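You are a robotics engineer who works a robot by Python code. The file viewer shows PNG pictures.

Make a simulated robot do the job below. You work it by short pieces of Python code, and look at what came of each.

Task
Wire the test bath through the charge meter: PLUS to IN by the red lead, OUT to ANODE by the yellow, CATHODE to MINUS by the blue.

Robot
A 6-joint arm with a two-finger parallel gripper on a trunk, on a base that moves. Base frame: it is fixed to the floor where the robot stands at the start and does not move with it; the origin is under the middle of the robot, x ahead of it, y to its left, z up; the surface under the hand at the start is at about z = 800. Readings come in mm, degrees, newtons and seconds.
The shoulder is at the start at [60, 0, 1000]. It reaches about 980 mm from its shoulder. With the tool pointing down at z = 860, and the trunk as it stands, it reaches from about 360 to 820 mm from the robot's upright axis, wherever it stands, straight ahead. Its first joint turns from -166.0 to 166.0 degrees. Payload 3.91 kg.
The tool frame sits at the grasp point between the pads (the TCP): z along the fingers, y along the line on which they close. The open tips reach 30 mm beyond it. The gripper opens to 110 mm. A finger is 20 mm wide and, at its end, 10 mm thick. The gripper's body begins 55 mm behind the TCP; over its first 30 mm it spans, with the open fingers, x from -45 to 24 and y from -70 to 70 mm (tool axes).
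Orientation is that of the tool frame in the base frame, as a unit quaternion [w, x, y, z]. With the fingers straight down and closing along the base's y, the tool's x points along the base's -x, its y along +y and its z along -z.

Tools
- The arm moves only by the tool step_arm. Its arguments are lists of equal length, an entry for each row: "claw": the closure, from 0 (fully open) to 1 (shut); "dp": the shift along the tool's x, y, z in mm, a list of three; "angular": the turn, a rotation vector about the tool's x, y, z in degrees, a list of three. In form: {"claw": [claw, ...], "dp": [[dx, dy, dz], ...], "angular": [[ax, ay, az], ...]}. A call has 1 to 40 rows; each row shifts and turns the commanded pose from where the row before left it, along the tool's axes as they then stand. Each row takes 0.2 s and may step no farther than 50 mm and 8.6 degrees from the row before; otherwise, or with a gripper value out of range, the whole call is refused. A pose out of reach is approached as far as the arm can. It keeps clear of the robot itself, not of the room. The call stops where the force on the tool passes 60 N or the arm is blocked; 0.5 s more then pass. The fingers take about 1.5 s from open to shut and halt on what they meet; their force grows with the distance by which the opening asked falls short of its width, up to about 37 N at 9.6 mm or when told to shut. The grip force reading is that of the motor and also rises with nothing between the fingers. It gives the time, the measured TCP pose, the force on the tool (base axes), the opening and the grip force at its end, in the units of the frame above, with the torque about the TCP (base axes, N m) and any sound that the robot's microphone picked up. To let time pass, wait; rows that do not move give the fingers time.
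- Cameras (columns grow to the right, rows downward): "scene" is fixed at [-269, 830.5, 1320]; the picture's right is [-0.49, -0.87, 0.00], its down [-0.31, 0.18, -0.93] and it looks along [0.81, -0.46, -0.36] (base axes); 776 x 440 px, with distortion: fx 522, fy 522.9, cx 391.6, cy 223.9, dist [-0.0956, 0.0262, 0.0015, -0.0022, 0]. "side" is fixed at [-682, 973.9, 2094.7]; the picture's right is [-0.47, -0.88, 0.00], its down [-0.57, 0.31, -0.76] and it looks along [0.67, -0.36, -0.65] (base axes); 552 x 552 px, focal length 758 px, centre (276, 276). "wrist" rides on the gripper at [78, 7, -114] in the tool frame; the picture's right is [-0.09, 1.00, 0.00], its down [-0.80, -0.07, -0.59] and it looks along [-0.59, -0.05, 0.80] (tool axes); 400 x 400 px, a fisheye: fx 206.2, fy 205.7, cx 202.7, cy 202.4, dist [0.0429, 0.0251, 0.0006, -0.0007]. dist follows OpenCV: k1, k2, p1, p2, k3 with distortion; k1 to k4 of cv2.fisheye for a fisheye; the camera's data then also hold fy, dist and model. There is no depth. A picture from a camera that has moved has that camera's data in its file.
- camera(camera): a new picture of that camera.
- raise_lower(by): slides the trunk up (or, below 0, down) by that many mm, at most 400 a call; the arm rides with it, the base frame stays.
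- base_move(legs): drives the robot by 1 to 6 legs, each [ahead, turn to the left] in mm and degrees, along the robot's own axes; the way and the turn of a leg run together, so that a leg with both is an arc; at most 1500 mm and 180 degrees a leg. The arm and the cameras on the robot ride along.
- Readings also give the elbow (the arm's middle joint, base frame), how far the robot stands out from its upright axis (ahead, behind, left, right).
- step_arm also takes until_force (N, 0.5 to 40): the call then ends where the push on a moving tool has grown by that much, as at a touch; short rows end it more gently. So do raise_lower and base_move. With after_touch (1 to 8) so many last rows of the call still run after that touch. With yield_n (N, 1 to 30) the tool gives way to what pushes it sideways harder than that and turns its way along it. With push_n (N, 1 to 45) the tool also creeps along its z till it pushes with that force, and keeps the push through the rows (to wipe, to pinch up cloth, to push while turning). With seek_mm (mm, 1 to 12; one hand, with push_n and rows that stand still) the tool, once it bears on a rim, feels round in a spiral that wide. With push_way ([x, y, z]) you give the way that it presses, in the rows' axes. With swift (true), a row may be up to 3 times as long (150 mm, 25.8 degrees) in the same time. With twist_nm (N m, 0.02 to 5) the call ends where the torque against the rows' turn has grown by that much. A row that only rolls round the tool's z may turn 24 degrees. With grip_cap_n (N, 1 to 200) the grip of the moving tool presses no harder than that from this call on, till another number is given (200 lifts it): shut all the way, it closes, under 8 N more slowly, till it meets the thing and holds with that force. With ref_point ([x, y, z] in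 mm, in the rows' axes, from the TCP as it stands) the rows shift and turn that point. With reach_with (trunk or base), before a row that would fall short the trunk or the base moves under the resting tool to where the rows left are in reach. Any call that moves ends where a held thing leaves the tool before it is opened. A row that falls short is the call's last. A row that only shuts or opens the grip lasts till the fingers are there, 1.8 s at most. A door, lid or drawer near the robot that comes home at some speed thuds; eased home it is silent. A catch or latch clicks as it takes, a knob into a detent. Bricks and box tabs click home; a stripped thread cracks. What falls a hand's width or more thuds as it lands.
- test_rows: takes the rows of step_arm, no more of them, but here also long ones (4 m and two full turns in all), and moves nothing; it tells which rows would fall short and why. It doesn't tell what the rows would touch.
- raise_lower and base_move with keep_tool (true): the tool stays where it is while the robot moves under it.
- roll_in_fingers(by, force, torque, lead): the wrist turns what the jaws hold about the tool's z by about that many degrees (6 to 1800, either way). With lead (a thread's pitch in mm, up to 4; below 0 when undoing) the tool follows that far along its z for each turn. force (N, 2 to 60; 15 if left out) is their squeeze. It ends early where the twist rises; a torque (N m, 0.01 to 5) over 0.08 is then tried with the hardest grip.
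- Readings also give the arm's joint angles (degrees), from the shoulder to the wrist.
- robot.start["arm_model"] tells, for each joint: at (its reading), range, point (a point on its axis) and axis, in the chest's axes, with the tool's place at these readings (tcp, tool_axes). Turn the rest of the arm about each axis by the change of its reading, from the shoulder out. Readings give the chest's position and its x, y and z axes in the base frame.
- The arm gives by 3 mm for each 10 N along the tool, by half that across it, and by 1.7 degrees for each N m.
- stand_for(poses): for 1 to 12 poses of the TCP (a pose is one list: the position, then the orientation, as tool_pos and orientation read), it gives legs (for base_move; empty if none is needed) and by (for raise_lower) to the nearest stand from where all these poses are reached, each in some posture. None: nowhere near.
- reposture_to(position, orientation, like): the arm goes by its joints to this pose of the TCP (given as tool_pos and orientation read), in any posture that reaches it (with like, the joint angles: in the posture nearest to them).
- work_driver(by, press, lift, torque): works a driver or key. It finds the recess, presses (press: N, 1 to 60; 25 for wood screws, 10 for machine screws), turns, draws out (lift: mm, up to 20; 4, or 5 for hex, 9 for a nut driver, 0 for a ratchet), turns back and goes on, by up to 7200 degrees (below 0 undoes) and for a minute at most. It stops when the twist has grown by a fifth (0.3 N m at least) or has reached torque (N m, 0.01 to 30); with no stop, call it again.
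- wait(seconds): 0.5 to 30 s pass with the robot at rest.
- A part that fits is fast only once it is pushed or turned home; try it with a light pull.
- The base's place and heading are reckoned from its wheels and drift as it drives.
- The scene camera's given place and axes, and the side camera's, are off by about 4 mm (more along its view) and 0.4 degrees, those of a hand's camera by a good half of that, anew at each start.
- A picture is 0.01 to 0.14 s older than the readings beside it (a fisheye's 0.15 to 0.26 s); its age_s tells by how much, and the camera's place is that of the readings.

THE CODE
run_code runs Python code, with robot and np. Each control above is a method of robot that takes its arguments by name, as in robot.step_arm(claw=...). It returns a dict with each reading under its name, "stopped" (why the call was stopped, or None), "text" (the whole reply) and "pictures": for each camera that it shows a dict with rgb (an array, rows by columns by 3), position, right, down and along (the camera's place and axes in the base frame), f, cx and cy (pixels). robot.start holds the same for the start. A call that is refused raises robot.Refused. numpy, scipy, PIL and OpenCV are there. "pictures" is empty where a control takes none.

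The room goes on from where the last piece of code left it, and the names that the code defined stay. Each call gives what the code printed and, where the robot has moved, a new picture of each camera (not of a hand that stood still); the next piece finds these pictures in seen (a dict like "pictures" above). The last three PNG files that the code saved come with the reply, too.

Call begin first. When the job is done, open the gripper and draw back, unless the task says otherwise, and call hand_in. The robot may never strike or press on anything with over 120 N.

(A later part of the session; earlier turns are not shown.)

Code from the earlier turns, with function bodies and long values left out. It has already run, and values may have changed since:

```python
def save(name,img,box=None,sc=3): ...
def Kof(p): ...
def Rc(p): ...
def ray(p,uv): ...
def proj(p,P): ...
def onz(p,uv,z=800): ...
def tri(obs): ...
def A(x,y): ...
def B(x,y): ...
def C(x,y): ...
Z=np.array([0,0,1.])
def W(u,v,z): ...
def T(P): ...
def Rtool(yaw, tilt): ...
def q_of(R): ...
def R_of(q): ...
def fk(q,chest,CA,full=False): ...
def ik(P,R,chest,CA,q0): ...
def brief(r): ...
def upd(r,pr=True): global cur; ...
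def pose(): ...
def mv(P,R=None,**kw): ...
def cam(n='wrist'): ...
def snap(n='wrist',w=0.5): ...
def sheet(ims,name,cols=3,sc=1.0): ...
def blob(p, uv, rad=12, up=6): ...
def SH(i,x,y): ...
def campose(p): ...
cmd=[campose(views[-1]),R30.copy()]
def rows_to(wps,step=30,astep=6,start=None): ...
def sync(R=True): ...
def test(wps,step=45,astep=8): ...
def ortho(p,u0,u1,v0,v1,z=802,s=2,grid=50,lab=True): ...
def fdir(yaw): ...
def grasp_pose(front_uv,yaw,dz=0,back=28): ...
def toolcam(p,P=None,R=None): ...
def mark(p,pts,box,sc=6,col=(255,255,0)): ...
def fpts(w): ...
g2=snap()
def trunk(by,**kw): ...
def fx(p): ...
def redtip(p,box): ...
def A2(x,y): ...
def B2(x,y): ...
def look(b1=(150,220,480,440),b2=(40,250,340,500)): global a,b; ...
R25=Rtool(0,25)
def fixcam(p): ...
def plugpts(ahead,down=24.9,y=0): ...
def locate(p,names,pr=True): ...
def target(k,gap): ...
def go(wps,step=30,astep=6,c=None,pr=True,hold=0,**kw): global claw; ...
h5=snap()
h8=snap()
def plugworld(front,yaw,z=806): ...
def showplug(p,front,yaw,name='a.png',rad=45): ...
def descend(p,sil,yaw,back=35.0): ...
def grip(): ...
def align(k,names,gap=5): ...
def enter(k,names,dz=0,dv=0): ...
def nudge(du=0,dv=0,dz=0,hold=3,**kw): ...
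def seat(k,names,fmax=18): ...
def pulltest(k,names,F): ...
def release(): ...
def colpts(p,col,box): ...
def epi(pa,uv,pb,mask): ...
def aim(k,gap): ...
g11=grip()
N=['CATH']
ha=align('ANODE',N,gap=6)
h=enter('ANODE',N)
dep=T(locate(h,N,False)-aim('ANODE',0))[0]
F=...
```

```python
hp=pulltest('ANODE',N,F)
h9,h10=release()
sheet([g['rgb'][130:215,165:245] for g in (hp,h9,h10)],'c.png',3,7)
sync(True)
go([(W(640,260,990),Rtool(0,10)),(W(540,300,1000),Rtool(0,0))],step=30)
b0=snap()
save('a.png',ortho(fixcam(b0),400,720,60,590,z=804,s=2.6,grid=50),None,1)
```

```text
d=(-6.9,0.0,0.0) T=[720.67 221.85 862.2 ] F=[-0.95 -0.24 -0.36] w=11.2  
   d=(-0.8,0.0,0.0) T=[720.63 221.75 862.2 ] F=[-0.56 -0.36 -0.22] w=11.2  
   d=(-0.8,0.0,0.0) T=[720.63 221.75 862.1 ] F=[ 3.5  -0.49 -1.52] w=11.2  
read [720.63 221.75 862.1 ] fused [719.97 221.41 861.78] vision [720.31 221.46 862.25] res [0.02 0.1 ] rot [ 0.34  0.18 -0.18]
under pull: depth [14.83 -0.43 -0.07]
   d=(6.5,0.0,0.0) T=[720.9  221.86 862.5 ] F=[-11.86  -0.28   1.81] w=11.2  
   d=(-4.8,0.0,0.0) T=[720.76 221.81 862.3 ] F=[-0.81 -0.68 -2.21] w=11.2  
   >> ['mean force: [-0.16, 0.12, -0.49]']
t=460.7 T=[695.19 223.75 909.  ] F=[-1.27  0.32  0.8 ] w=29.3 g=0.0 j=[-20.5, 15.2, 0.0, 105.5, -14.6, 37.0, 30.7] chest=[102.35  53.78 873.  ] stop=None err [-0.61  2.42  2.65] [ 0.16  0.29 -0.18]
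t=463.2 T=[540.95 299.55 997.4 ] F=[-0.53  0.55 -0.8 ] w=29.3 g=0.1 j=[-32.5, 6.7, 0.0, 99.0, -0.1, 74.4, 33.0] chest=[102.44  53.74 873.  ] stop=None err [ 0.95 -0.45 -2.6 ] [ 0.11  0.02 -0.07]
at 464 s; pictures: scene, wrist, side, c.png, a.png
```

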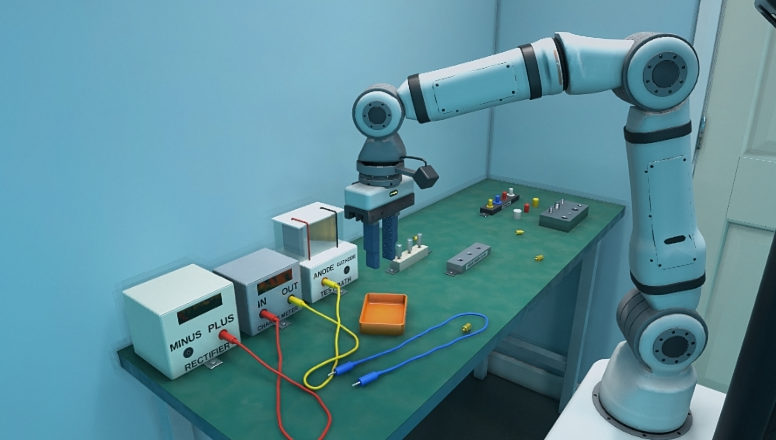

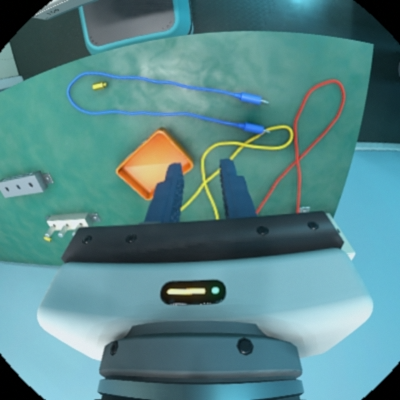

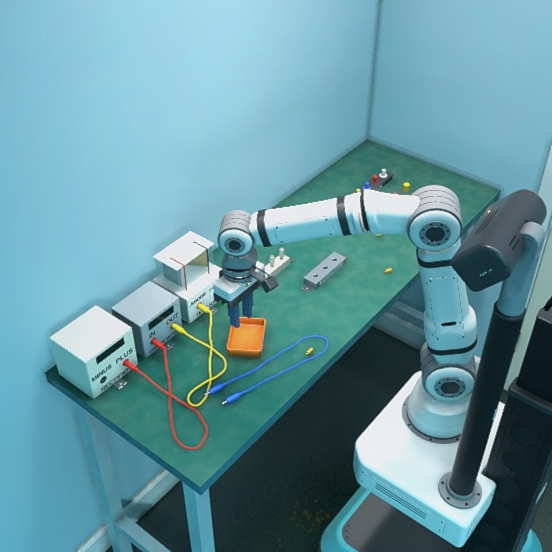

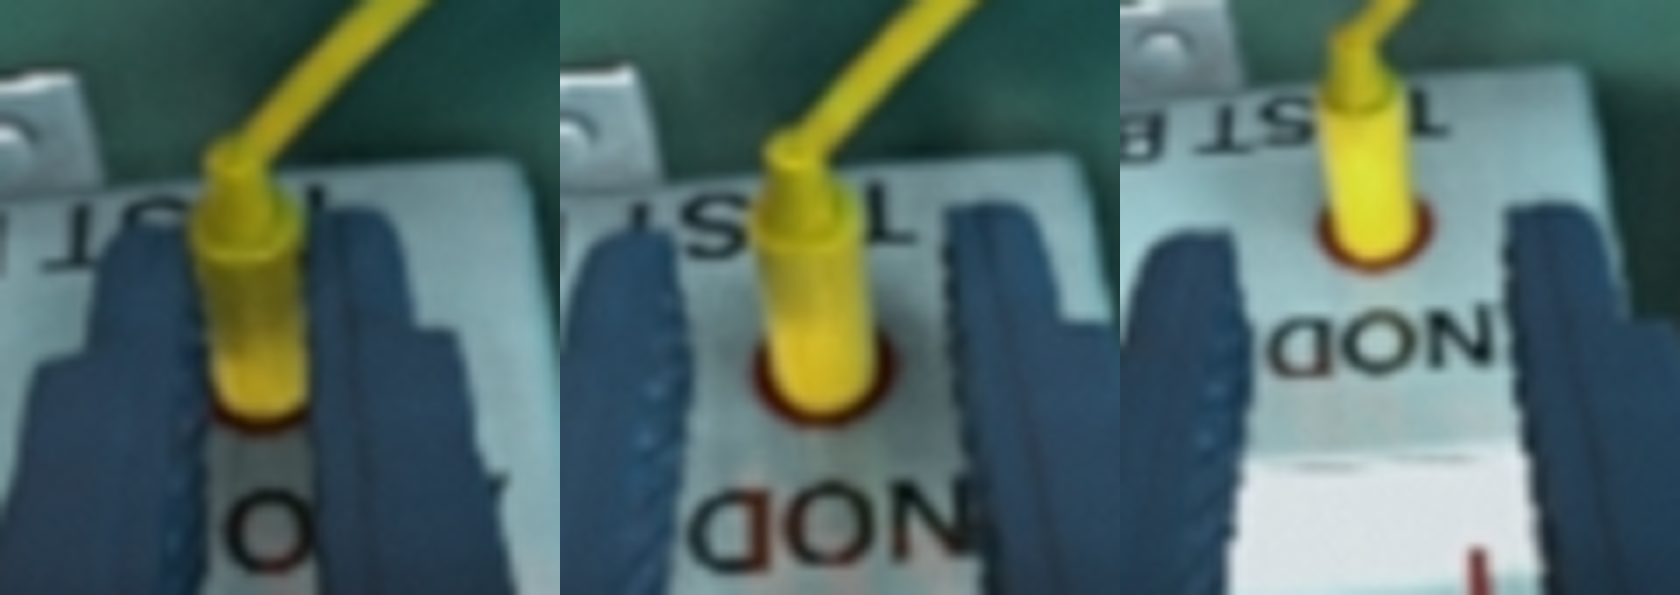

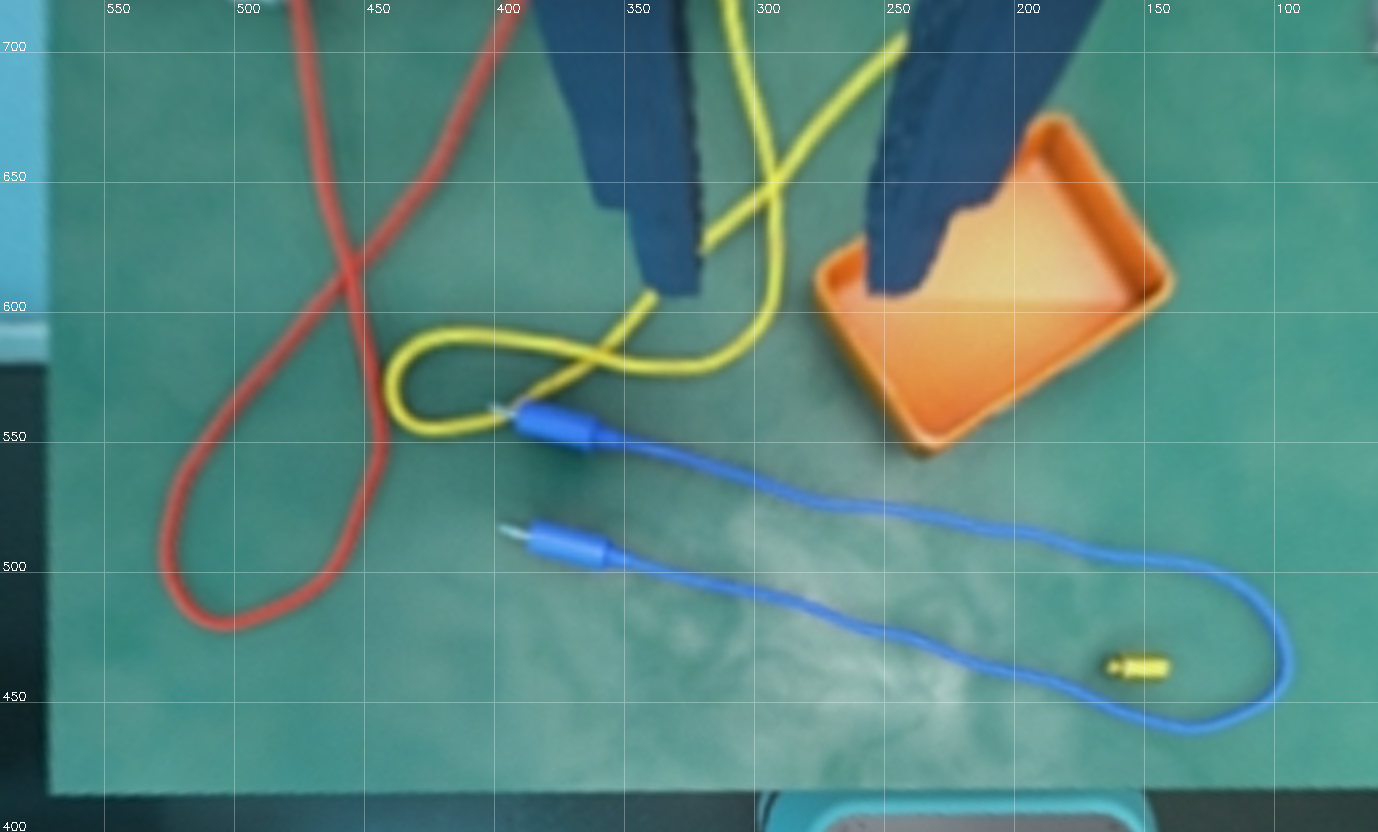

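```python
P,R=grasp_pose((513,386.5),78.5,35,back=28.5)
wps=[(W(510,350,930),Rtool(78.5,10)),(P,R)]
test(wps)
go(wps,astep=7,c=0.75,hold=2)
b1=snap(); showplug(b1,(513,386.5),78.5)
```

```text
every row is in reach
t=467.3 T=[505.17 358.08 865.6 ] F=[ 0.71 -0.63 -0.7 ] w=27.3 g=0.0 j=[-33.6, 7.4, 0.0, 123.7, 31.7, 34.6, -68.8] chest=[102.23  53.51 873.  ] stop=None err [-2.15 -0.49 -1.5 ] [-0.05 -0.2  -0.21]
   >> ['mean force: [-0.09, 0.35, -0.3]']
at 468 s; pictures: scene, wrist, side, a.png
```

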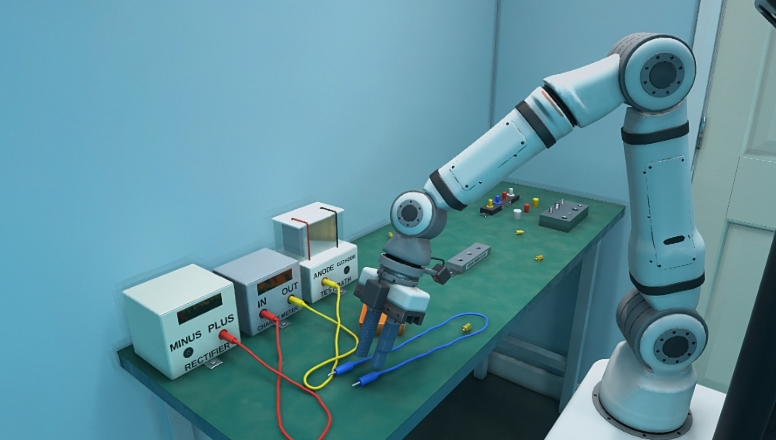

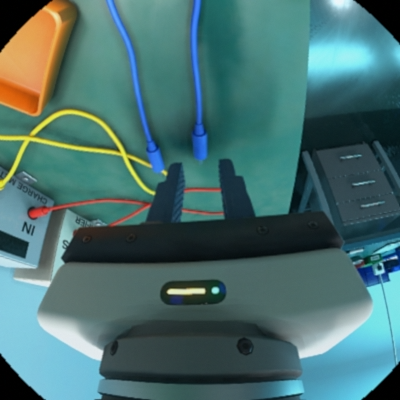

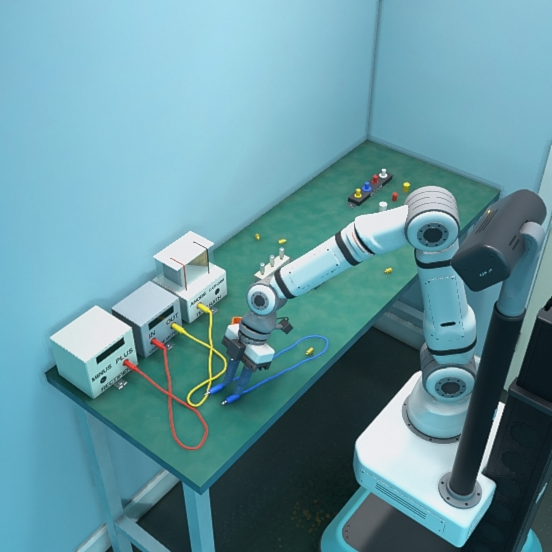

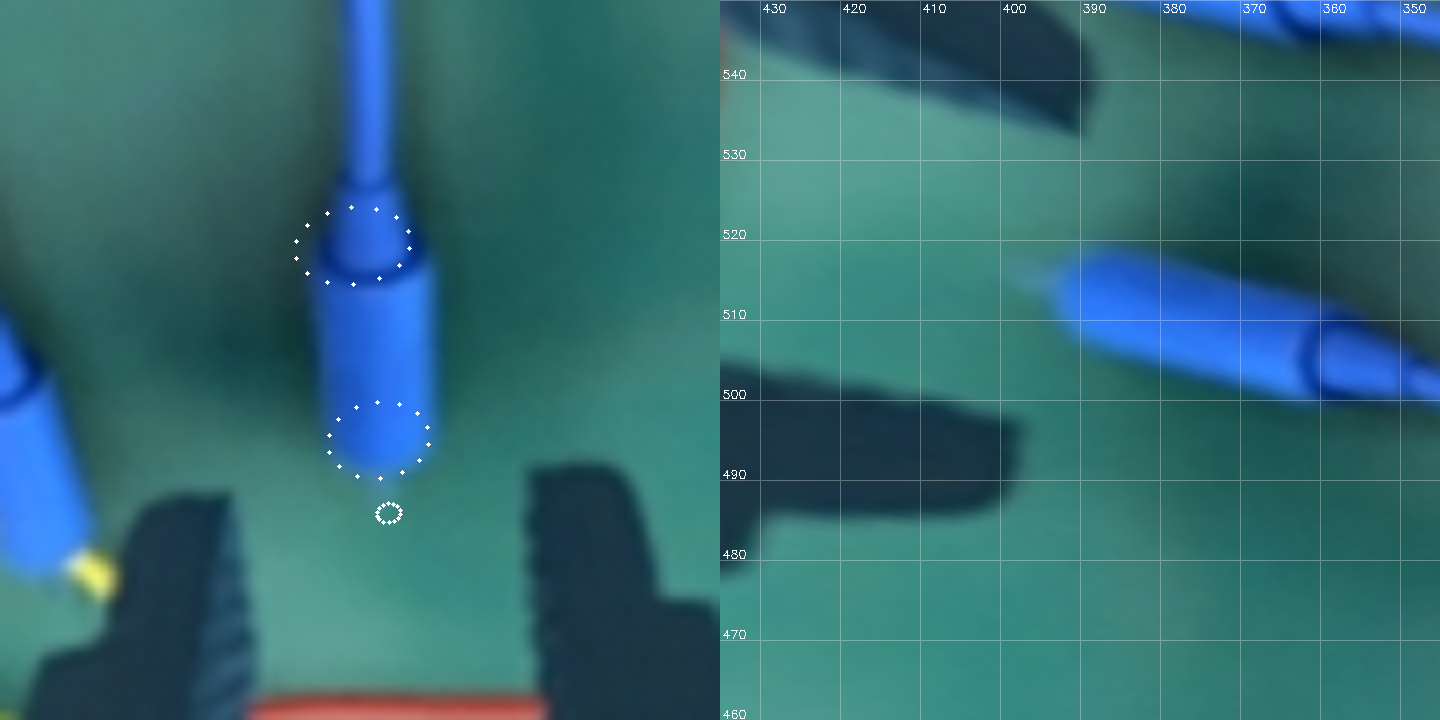

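```python
g12=descend(b1,(514.2,393),75.3)
sheet([g['rgb'][120:230,160:250] for g in(g2,g12)],'a.png',2,7)
```

```text
t=469.0 T=[506.8  358.58 837.6 ] F=[ 0.21 -1.29  1.1 ] w=27.3 g=0.1 j=[-34.1, 9.6, 0.0, 125.9, 34.4, 29.4, -69.0] chest=[102.31  53.69 873.  ] stop=None err [ 1.48 -0.56 -0.4 ] [ 0.01 -0.21 -0.09]
t=471.2 T=[507.86 358.78 832.  ] F=[0.68 0.58 0.6 ] w=27.3 g=0.0 j=[-33.9, 10.4, 0.0, 126.2, 35.7, 28.5, -70.5] chest=[102.31  53.69 872.9 ] stop=stopped in row 8: the force on the tool changed by as much as was asked; the commanded pose now lies on the row's line, as far along as the tool got err [ 2.54 -0.36  5.  ] [ 0.01 -0.21 -0.09]
   (synced)
t=471.7 T=[507.86 358.78 832.  ] F=[ 0.47 -0.42  0.4 ] w=27.3 g=0.0 j=[-33.9, 10.4, 0.0, 126.2, 35.7, 28.5, -70.5] chest=[102.31  53.69 873.  ] stop=None
at 472 s; pictures: scene, wrist, side, a.png
```

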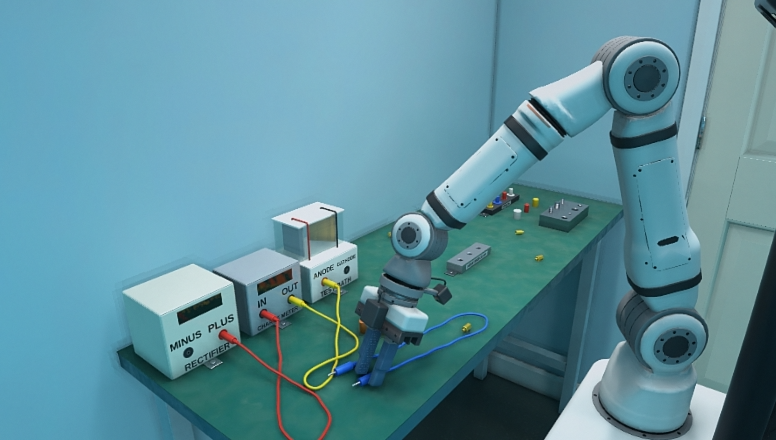

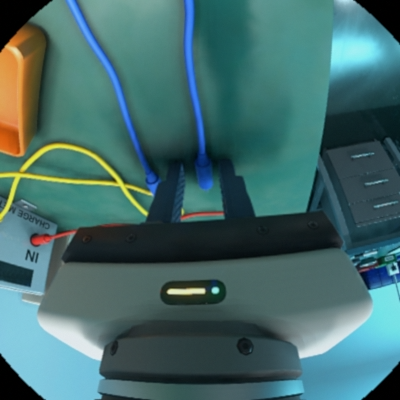

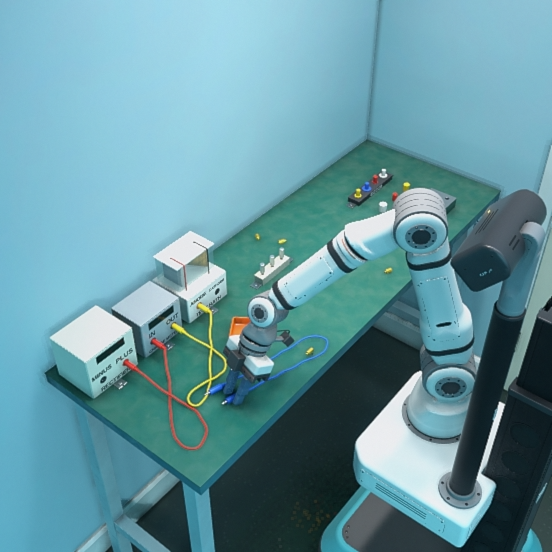

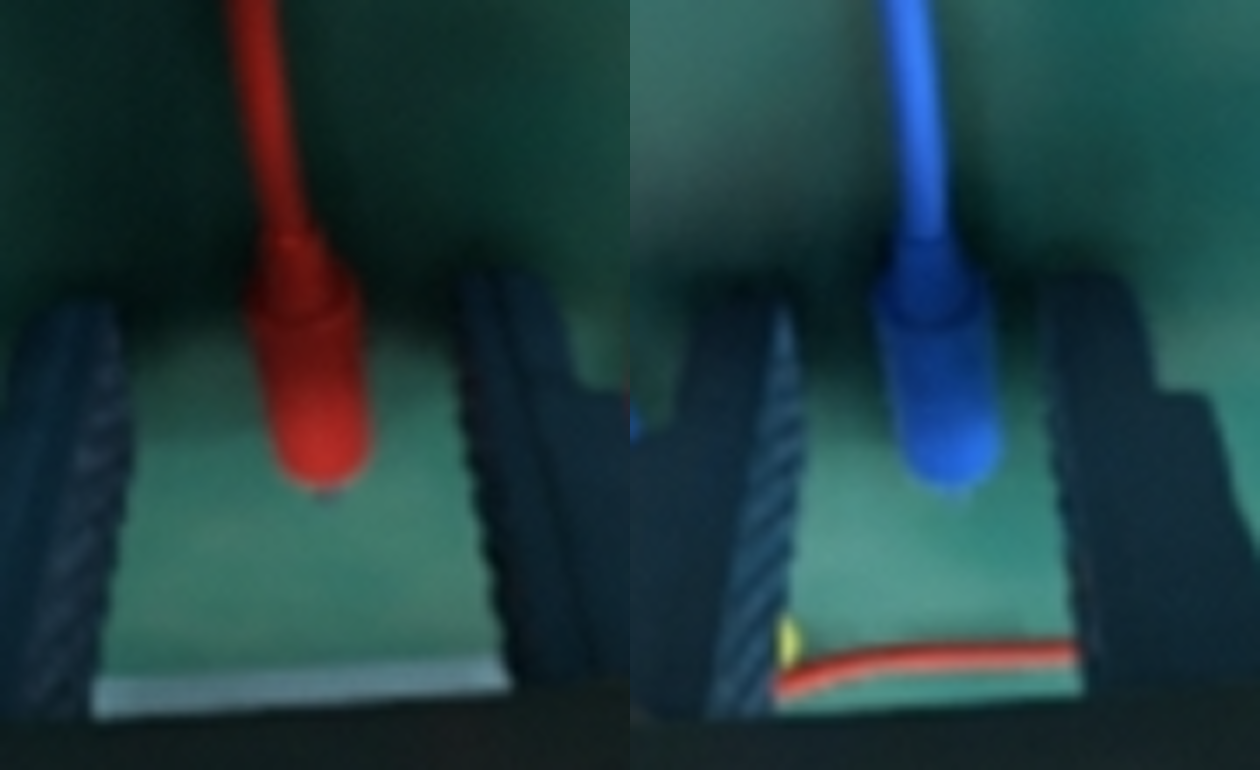

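```python
go([(cmd[0]+Z*0.7+cmd[1][:,1]*2.0,None)],pr=False,hold=1)
go([(cmd[0],None)],c=1.0,hold=2); g13=snap()
wps=[(cmd[0]+W(-3,-6,38),None),(W(478,292,940),Rtool(78,30)),(W(445,228,1012),Rtool(82,35))]
test(wps+[(W(432,182,1058),Rtool(85,38)),(W(462,138,1112),Rtool(90,38))])
go(wps,step=10,hold=2)
look((380,260,540,400),(250,300,370,400))
```

```text
t=473.6 T=[505.83 358.34 830.9 ] F=[-0.34  0.47  0.8 ] w=10.3 g=37.0 j=[-34.2, 10.2, 0.0, 126.4, 35.6, 28.4, -70.3] chest=[102.22  53.73 873.  ] stop=None err [-0.1  -0.95 -1.8 ] [ 0.01 -0.21 -0.09]
   >> ['mean force: [-0.42, -0.39, 0.57]']
every row is in reach
t=479.7 T=[ 442.88  227.97 1011.2 ] F=[ 0.54 -0.01 -1.  ] w=10.3 g=36.9 j=[-12.0, -18.4, 0.0, 127.6, 37.0, 62.8, -84.8] chest=[102.18  53.64 873.  ] stop=None err [-2.12 -0.03 -0.8 ] [-0.03  0.23 -0.15]
   >> ['mean force: [0.01, -0.13, 0.19]']
at 480 s; pictures: scene, wrist, side, a.png, b.png
```

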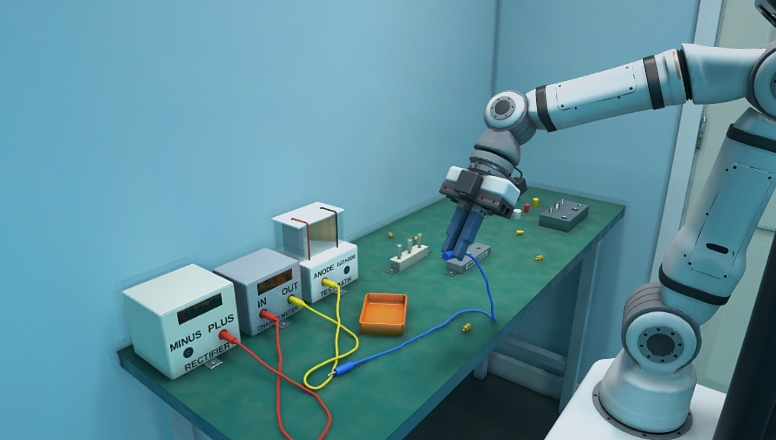

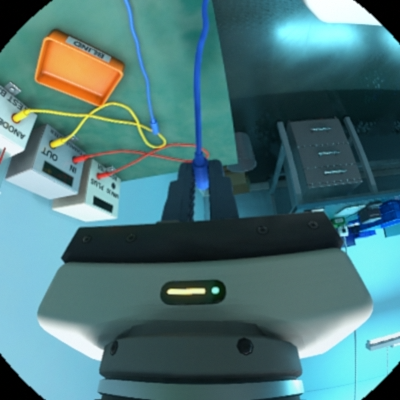

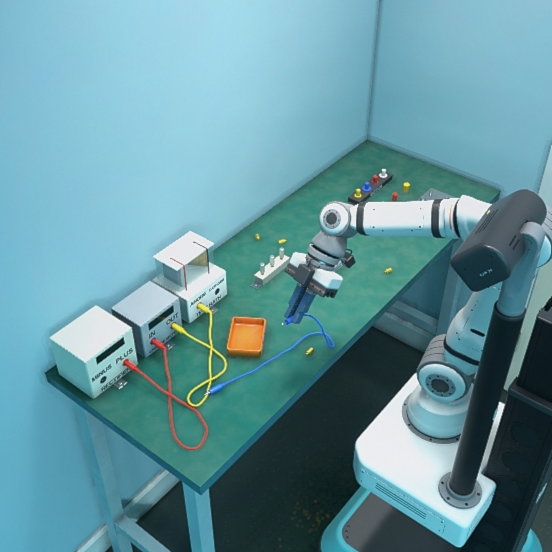

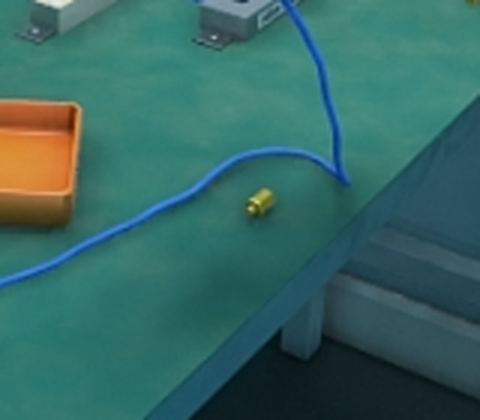

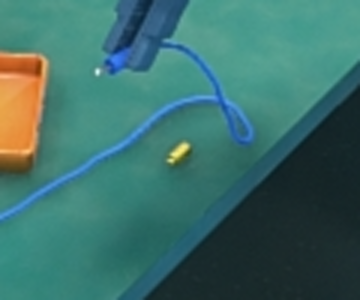

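```python
wps=[(W(450,165,1075),Rtool(88,38)),(W(490,135,1135),Rtool(90,38)),(W(525,175,1200),Rtool(80,38))]
test(wps)
go(wps,step=10,hold=2)
look((330,200,540,400),(200,250,380,420))
```

```text
every row is in reach
t=485.6 T=[ 523.21  173.56 1198.3 ] F=[-0.42  0.29 -0.6 ] w=10.3 g=36.7 j=[1.2, -8.7, 0.0, 91.2, 37.6, 90.4, -78.4] chest=[102.22  53.73 873.  ] stop=None err [-1.79 -1.44 -1.7 ] [-0.   -0.05 -0.06]
   >> ['mean force: [-0.03, 0.09, 0.06]']
at 486 s; pictures: scene, wrist, side, a.png, b.png
```

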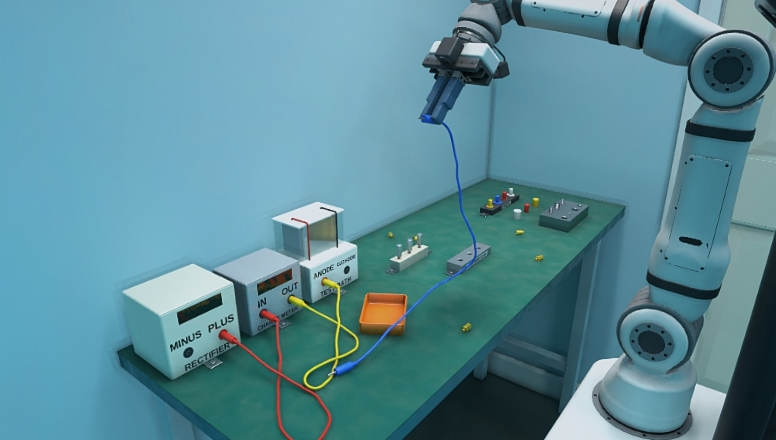

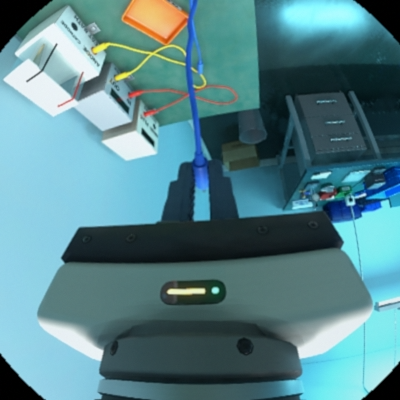

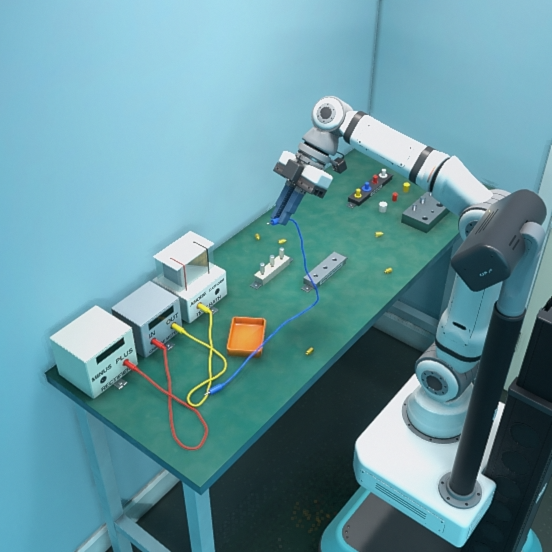

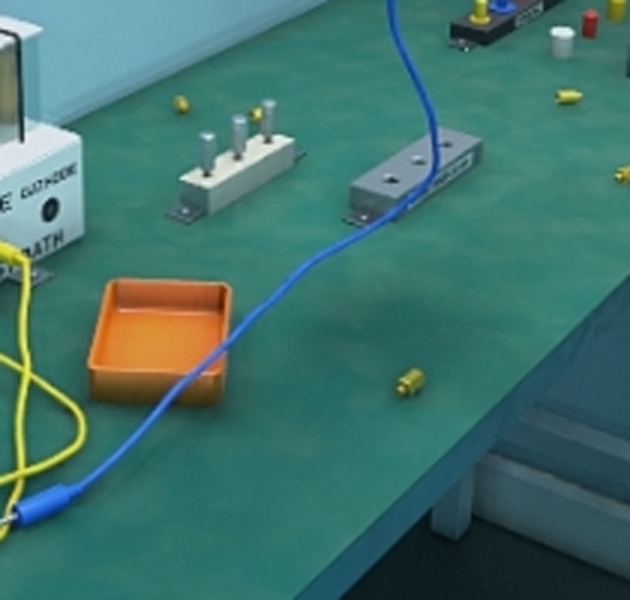

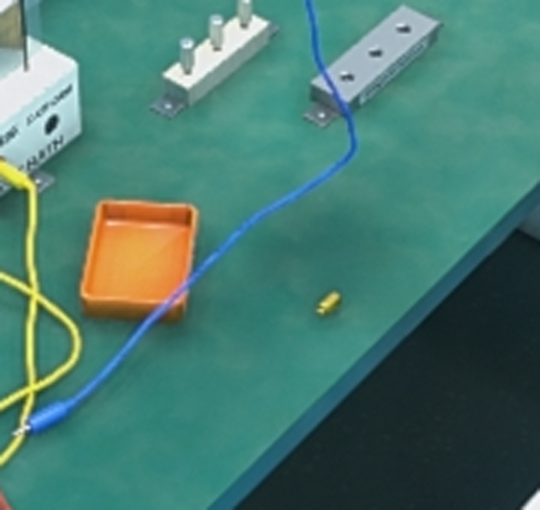

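```python
go([(W(535,240,1250),Rtool(65,40))],step=10)
trunk(90)
go([(W(560,320,1350),Rtool(40,42))],step=10)
trunk(100)
trunk(70)
upd(robot.wait(seconds=3))
look((130,100,480,440),(60,180,340,510))
```

```text
t=488.2 T=[ 533.51  239.04 1248.5 ] F=[-0.19  0.84  0.  ] w=10.3 g=37.2 j=[-11.6, -9.1, 0.0, 84.4, 31.3, 79.4, -51.9] chest=[102.22  53.73 873.  ] stop=None err [-1.49 -0.96 -1.5 ] [ 0.31 -0.13 -0.22]
t=490.0 T=[ 533.71  240.26 1338.  ] F=[-0.66 -0.26 -0.4 ] w=10.3 g=37.1 j=[-11.6, -9.1, 0.0, 84.3, 31.4, 79.5, -51.9] chest=[103.68  53.33 962.7 ] stop=None err [-1.29  0.26 -2.  ]
t=492.4 T=[ 557.15  319.29 1349.4 ] F=[-0.4 -0.7 -0.3] w=10.3 g=36.3 j=[-31.1, -6.1, 0.0, 80.3, 6.3, 64.0, -9.0] chest=[103.64  53.24 962.7 ] stop=None err [-2.85 -0.71 -0.6 ] [ 0.04 -0.19  0.07]
t=494.2 T=[ 558.37  319.09 1450.2 ] F=[ 0.06 -0.89 -0.7 ] w=10.3 g=36.7 j=[-31.1, -6.1, 0.0, 80.1, 6.2, 64.2, -9.0] chest=[ 102.83   53.37 1061.2 ] stop=None err [-1.63 -0.91  0.2 ]
t=495.8 T=[ 558.81  319.88 1517.5 ] F=[-0.39 -0.16 -0.3 ] w=10.3 g=37.5 j=[-31.2, -6.2, 0.0, 80.5, 6.2, 63.9, -9.0] chest=[ 102.91   52.79 1133.9 ] stop=None err [-1.19 -0.12 -2.5 ]
t=498.8 T=[ 558.02  319.57 1519.8 ] F=[0.17 0.91 0.2 ] w=10.3 g=37.1 j=[-31.2, -6.1, 0.0, 80.4, 6.2, 64.0, -9.0] chest=[ 102.74   52.64 1133.9 ] stop=None
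at 499 s; pictures: scene, wrist, side, a.png, b.png
```

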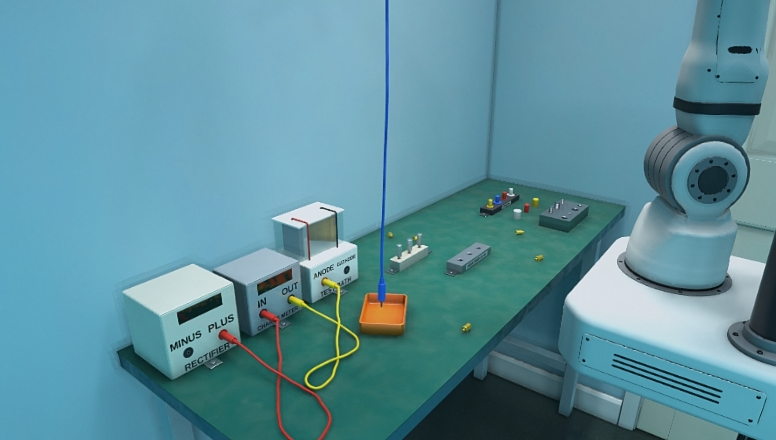

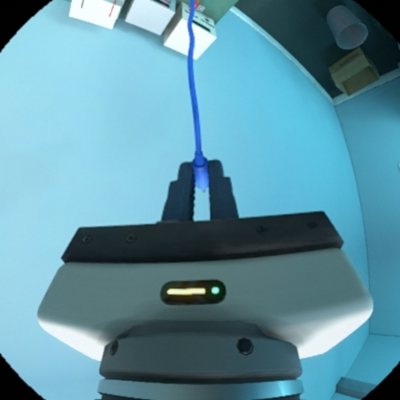

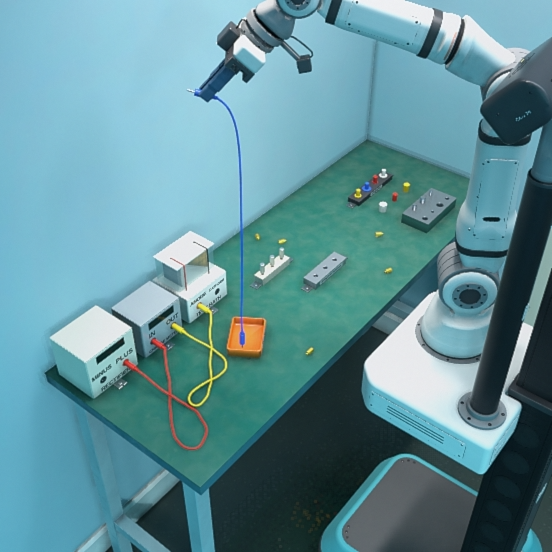

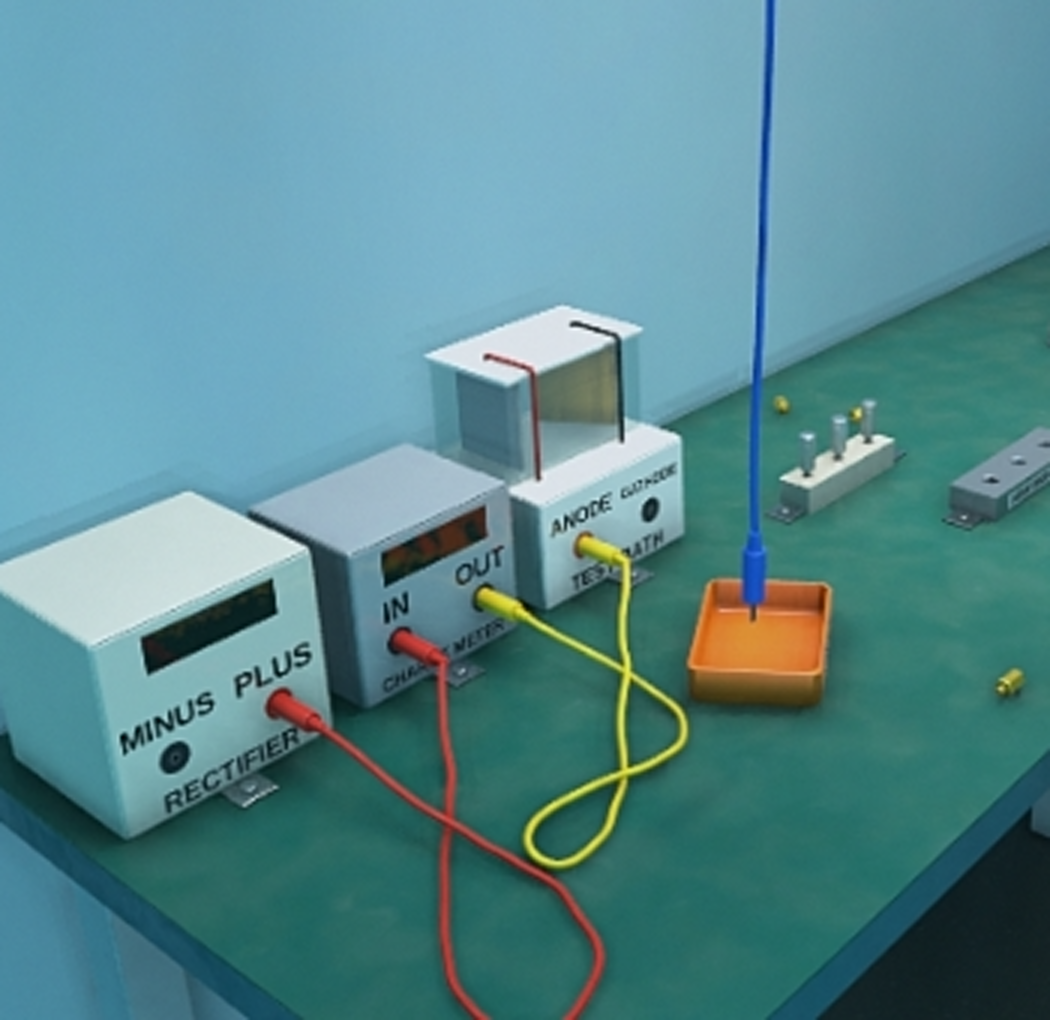

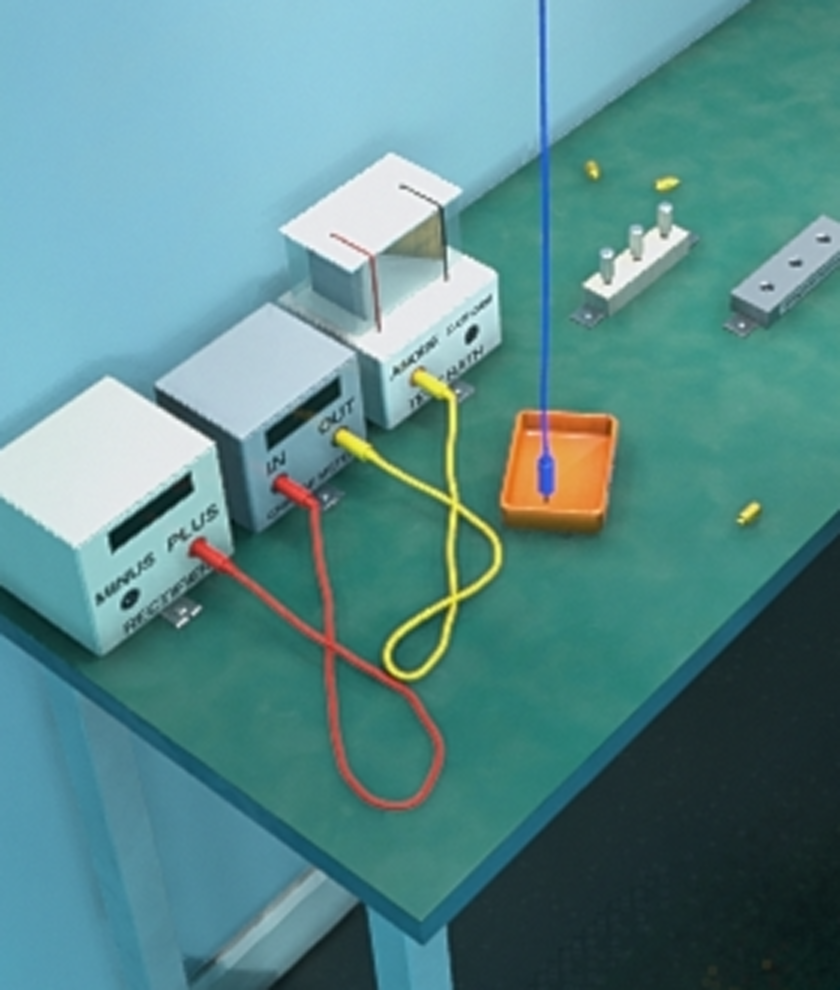

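```python
trunk(46,keep_tool=True)
wps=[(W(640,450,1510),Rtool(10,48)),(W(700,525,1490),Rtool(0,50)),(W(718,538,1470),Rtool(0,50))]
test(wps)
go(wps,step=12)
upd(robot.wait(seconds=8))
look((130,240,430,440),(60,280,300,500))
```

```text
t=501.0 T=[ 557.89  319.51 1519.6 ] F=[-0.25 -0.33 -0.4 ] w=10.3 g=36.9 j=[-31.2, -8.3, 0.0, 90.0, 6.7, 56.5, -10.0] chest=[ 102.27   53.6  1180.  ] stop=None err [-2.11 -0.49 -0.4 ]
every row is in reach
t=506.6 T=[ 716.87  538.18 1468.6 ] F=[-0.97  0.52 -0.8 ] w=10.3 g=37.0 j=[-50.3, 38.1, 0.0, 37.3, -38.6, 71.6, 52.1] chest=[ 102.18   53.64 1179.9 ] stop=None err [-1.13  0.18 -1.4 ] [-0.32 -0.33  0.21]
t=514.7 T=[ 716.99  538.45 1468.5 ] F=[ 0.62 -0.59 -1.  ] w=10.3 g=36.9 j=[-50.3, 38.1, 0.0, 37.3, -38.6, 71.6, 52.1] chest=[ 102.35   53.78 1179.9 ] stop=None
at 515 s; pictures: scene, wrist, side, a.png, b.png
```

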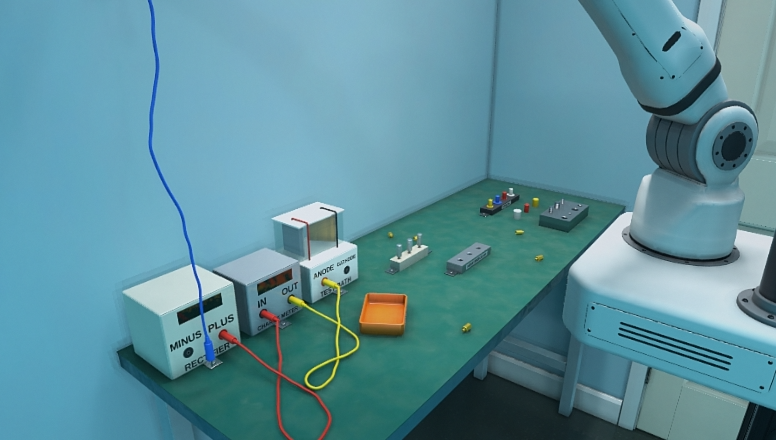

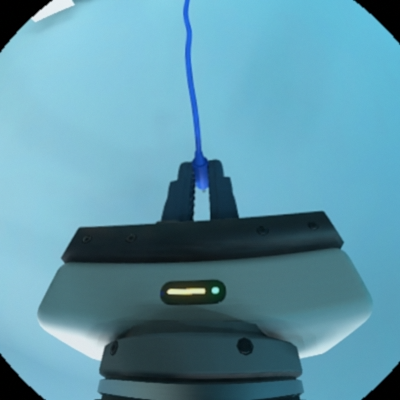

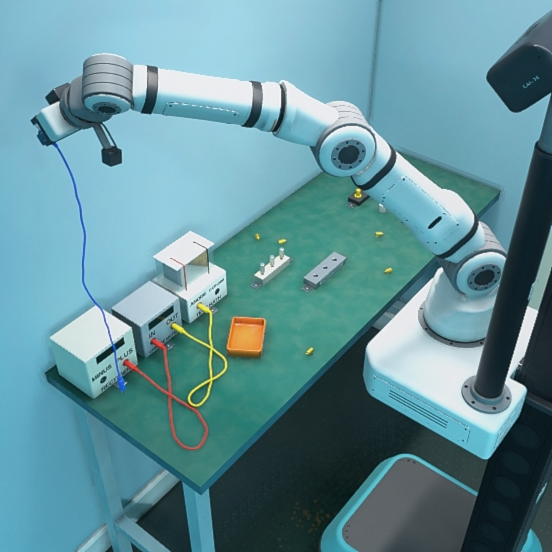

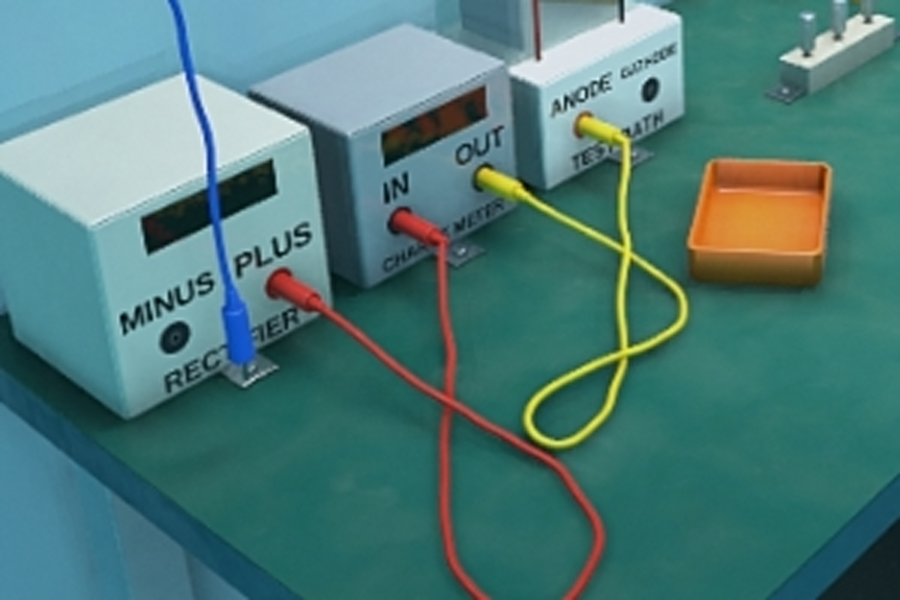

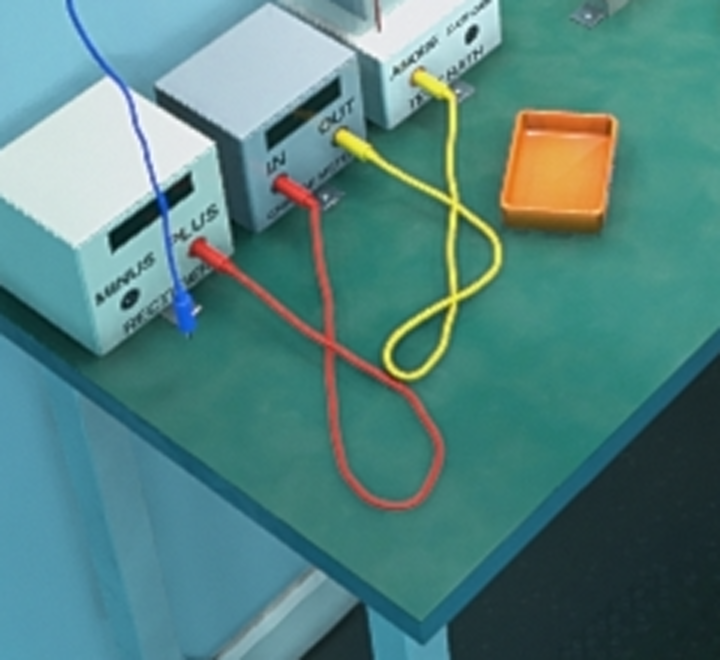

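```python
go([(W(720,536,1438),None),(W(668,532,1422),None),(W(618,520,1382),Rtool(0,45)),(W(570,490,1312),Rtool(0,40))],step=10)
trunk(-160,keep_tool=True)
go([(W(565,440,1235),Rtool(0,36))],step=10)
upd(robot.wait(seconds=1))
look((130,240,480,440),(60,280,340,510))
```

```text
t=520.4 T=[ 568.15  490.83 1311.4 ] F=[ 0.13  0.05 -0.4 ] w=10.3 g=36.9 j=[-57.5, 16.9, 0.0, 91.7, -41.7, 55.1, 77.7] chest=[ 102.31   53.69 1179.9 ] stop=None err [-1.85  0.83 -0.6 ] [-0.21 -0.3   0.22]
t=523.4 T=[ 569.7   490.38 1313.2 ] F=[-0.09 -0.72 -0.6 ] w=10.3 g=37.2 j=[-57.4, 16.7, 0.0, 67.0, -34.3, 74.8, 60.7] chest=[ 102.25   53.28 1018.9 ] stop=None err [-0.3   0.38  1.2 ]
t=525.9 T=[ 564.02  441.19 1235.9 ] F=[-0.47 -0.34  0.3 ] w=10.3 g=37.2 j=[-53.8, 9.9, 0.0, 86.8, -32.2, 64.0, 63.6] chest=[ 102.29   53.38 1019.  ] stop=None err [-0.98  1.19  0.9 ] [ 0.04 -0.15  0.18]
t=527.0 T=[ 563.8   441.18 1235.9 ] F=[-0.13 -0.81  0.8 ] w=10.3 g=36.7 j=[-53.8, 10.0, 0.0, 86.8, -32.2, 64.0, 63.6] chest=[ 102.21   53.19 1019.  ] stop=None
at 527 s; pictures: scene, wrist, side, a.png, b.png
```

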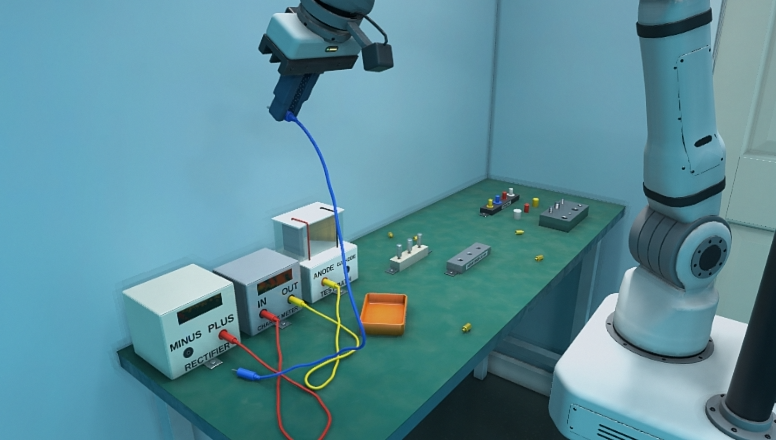

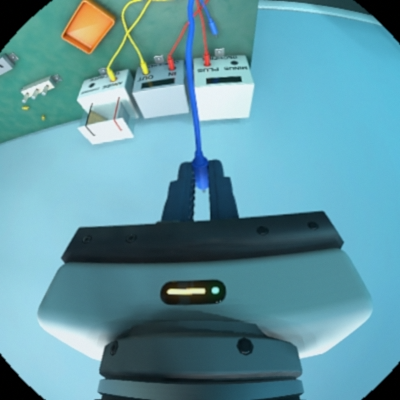

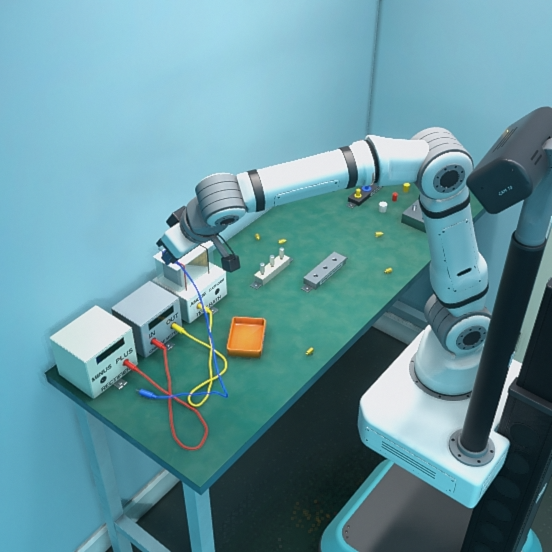

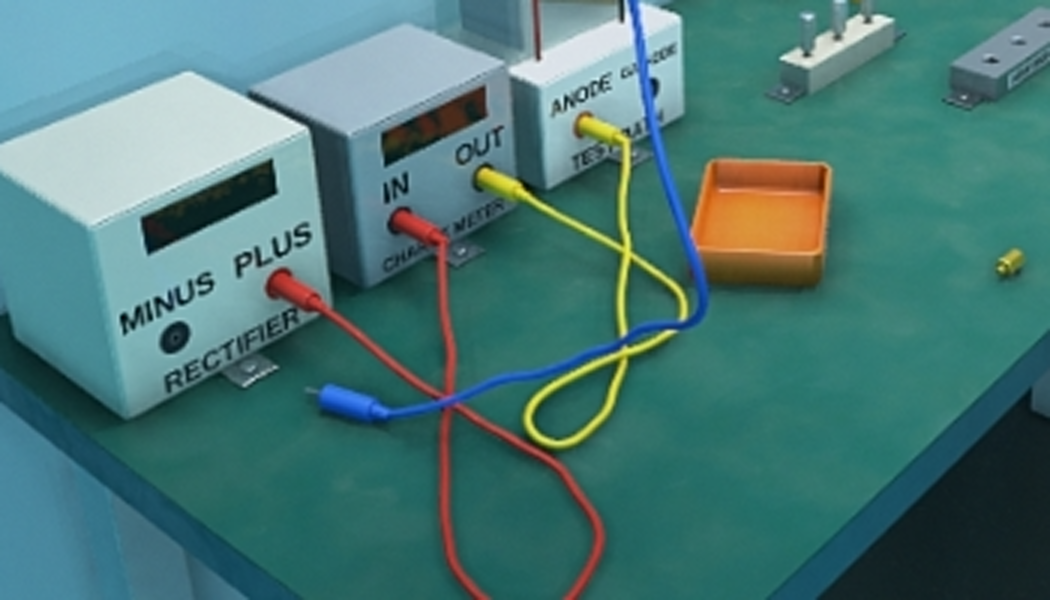

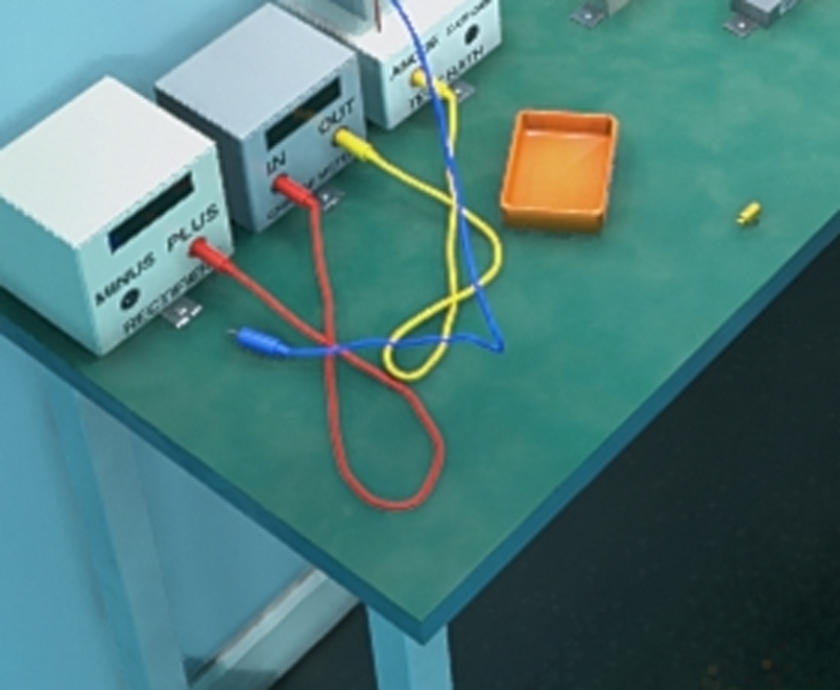

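```python
trunk(-148,keep_tool=True)
go([(W(590,380,1140),Rtool(-10,32)),(W(630,300,1040),Rtool(-20,27))],step=10)
upd(robot.wait(seconds=1))
look((130,240,500,440),(60,280,340,510))
```

```text
t=531.9 T=[ 564.68  441.46 1236.6 ] F=[ 0.04 -0.67 -0.6 ] w=10.3 g=37.5 j=[-53.7, 14.9, 0.0, 56.6, -28.6, 85.8, 50.4] chest=[101.7   53.52 872.6 ] stop=None err [-0.32  1.46  1.6 ]
t=537.6 T=[ 631.17  301.99 1041.2 ] F=[0.34 0.29 1.1 ] w=10.3 g=37.0 j=[-35.9, 9.3, 0.0, 92.3, -24.8, 64.6, 64.2] chest=[101.87  53.66 872.6 ] stop=None err [1.17 1.99 1.2 ] [-0.25 -0.19 -0.12]
t=538.7 T=[ 630.96  301.75 1041.2 ] F=[-0.64  0.27  0.5 ] w=10.3 g=37.0 j=[-35.9, 9.3, 0.0, 92.3, -24.8, 64.5, 64.2] chest=[101.83  53.57 872.6 ] stop=None
at 539 s; pictures: scene, wrist, side, a.png, b.png
```

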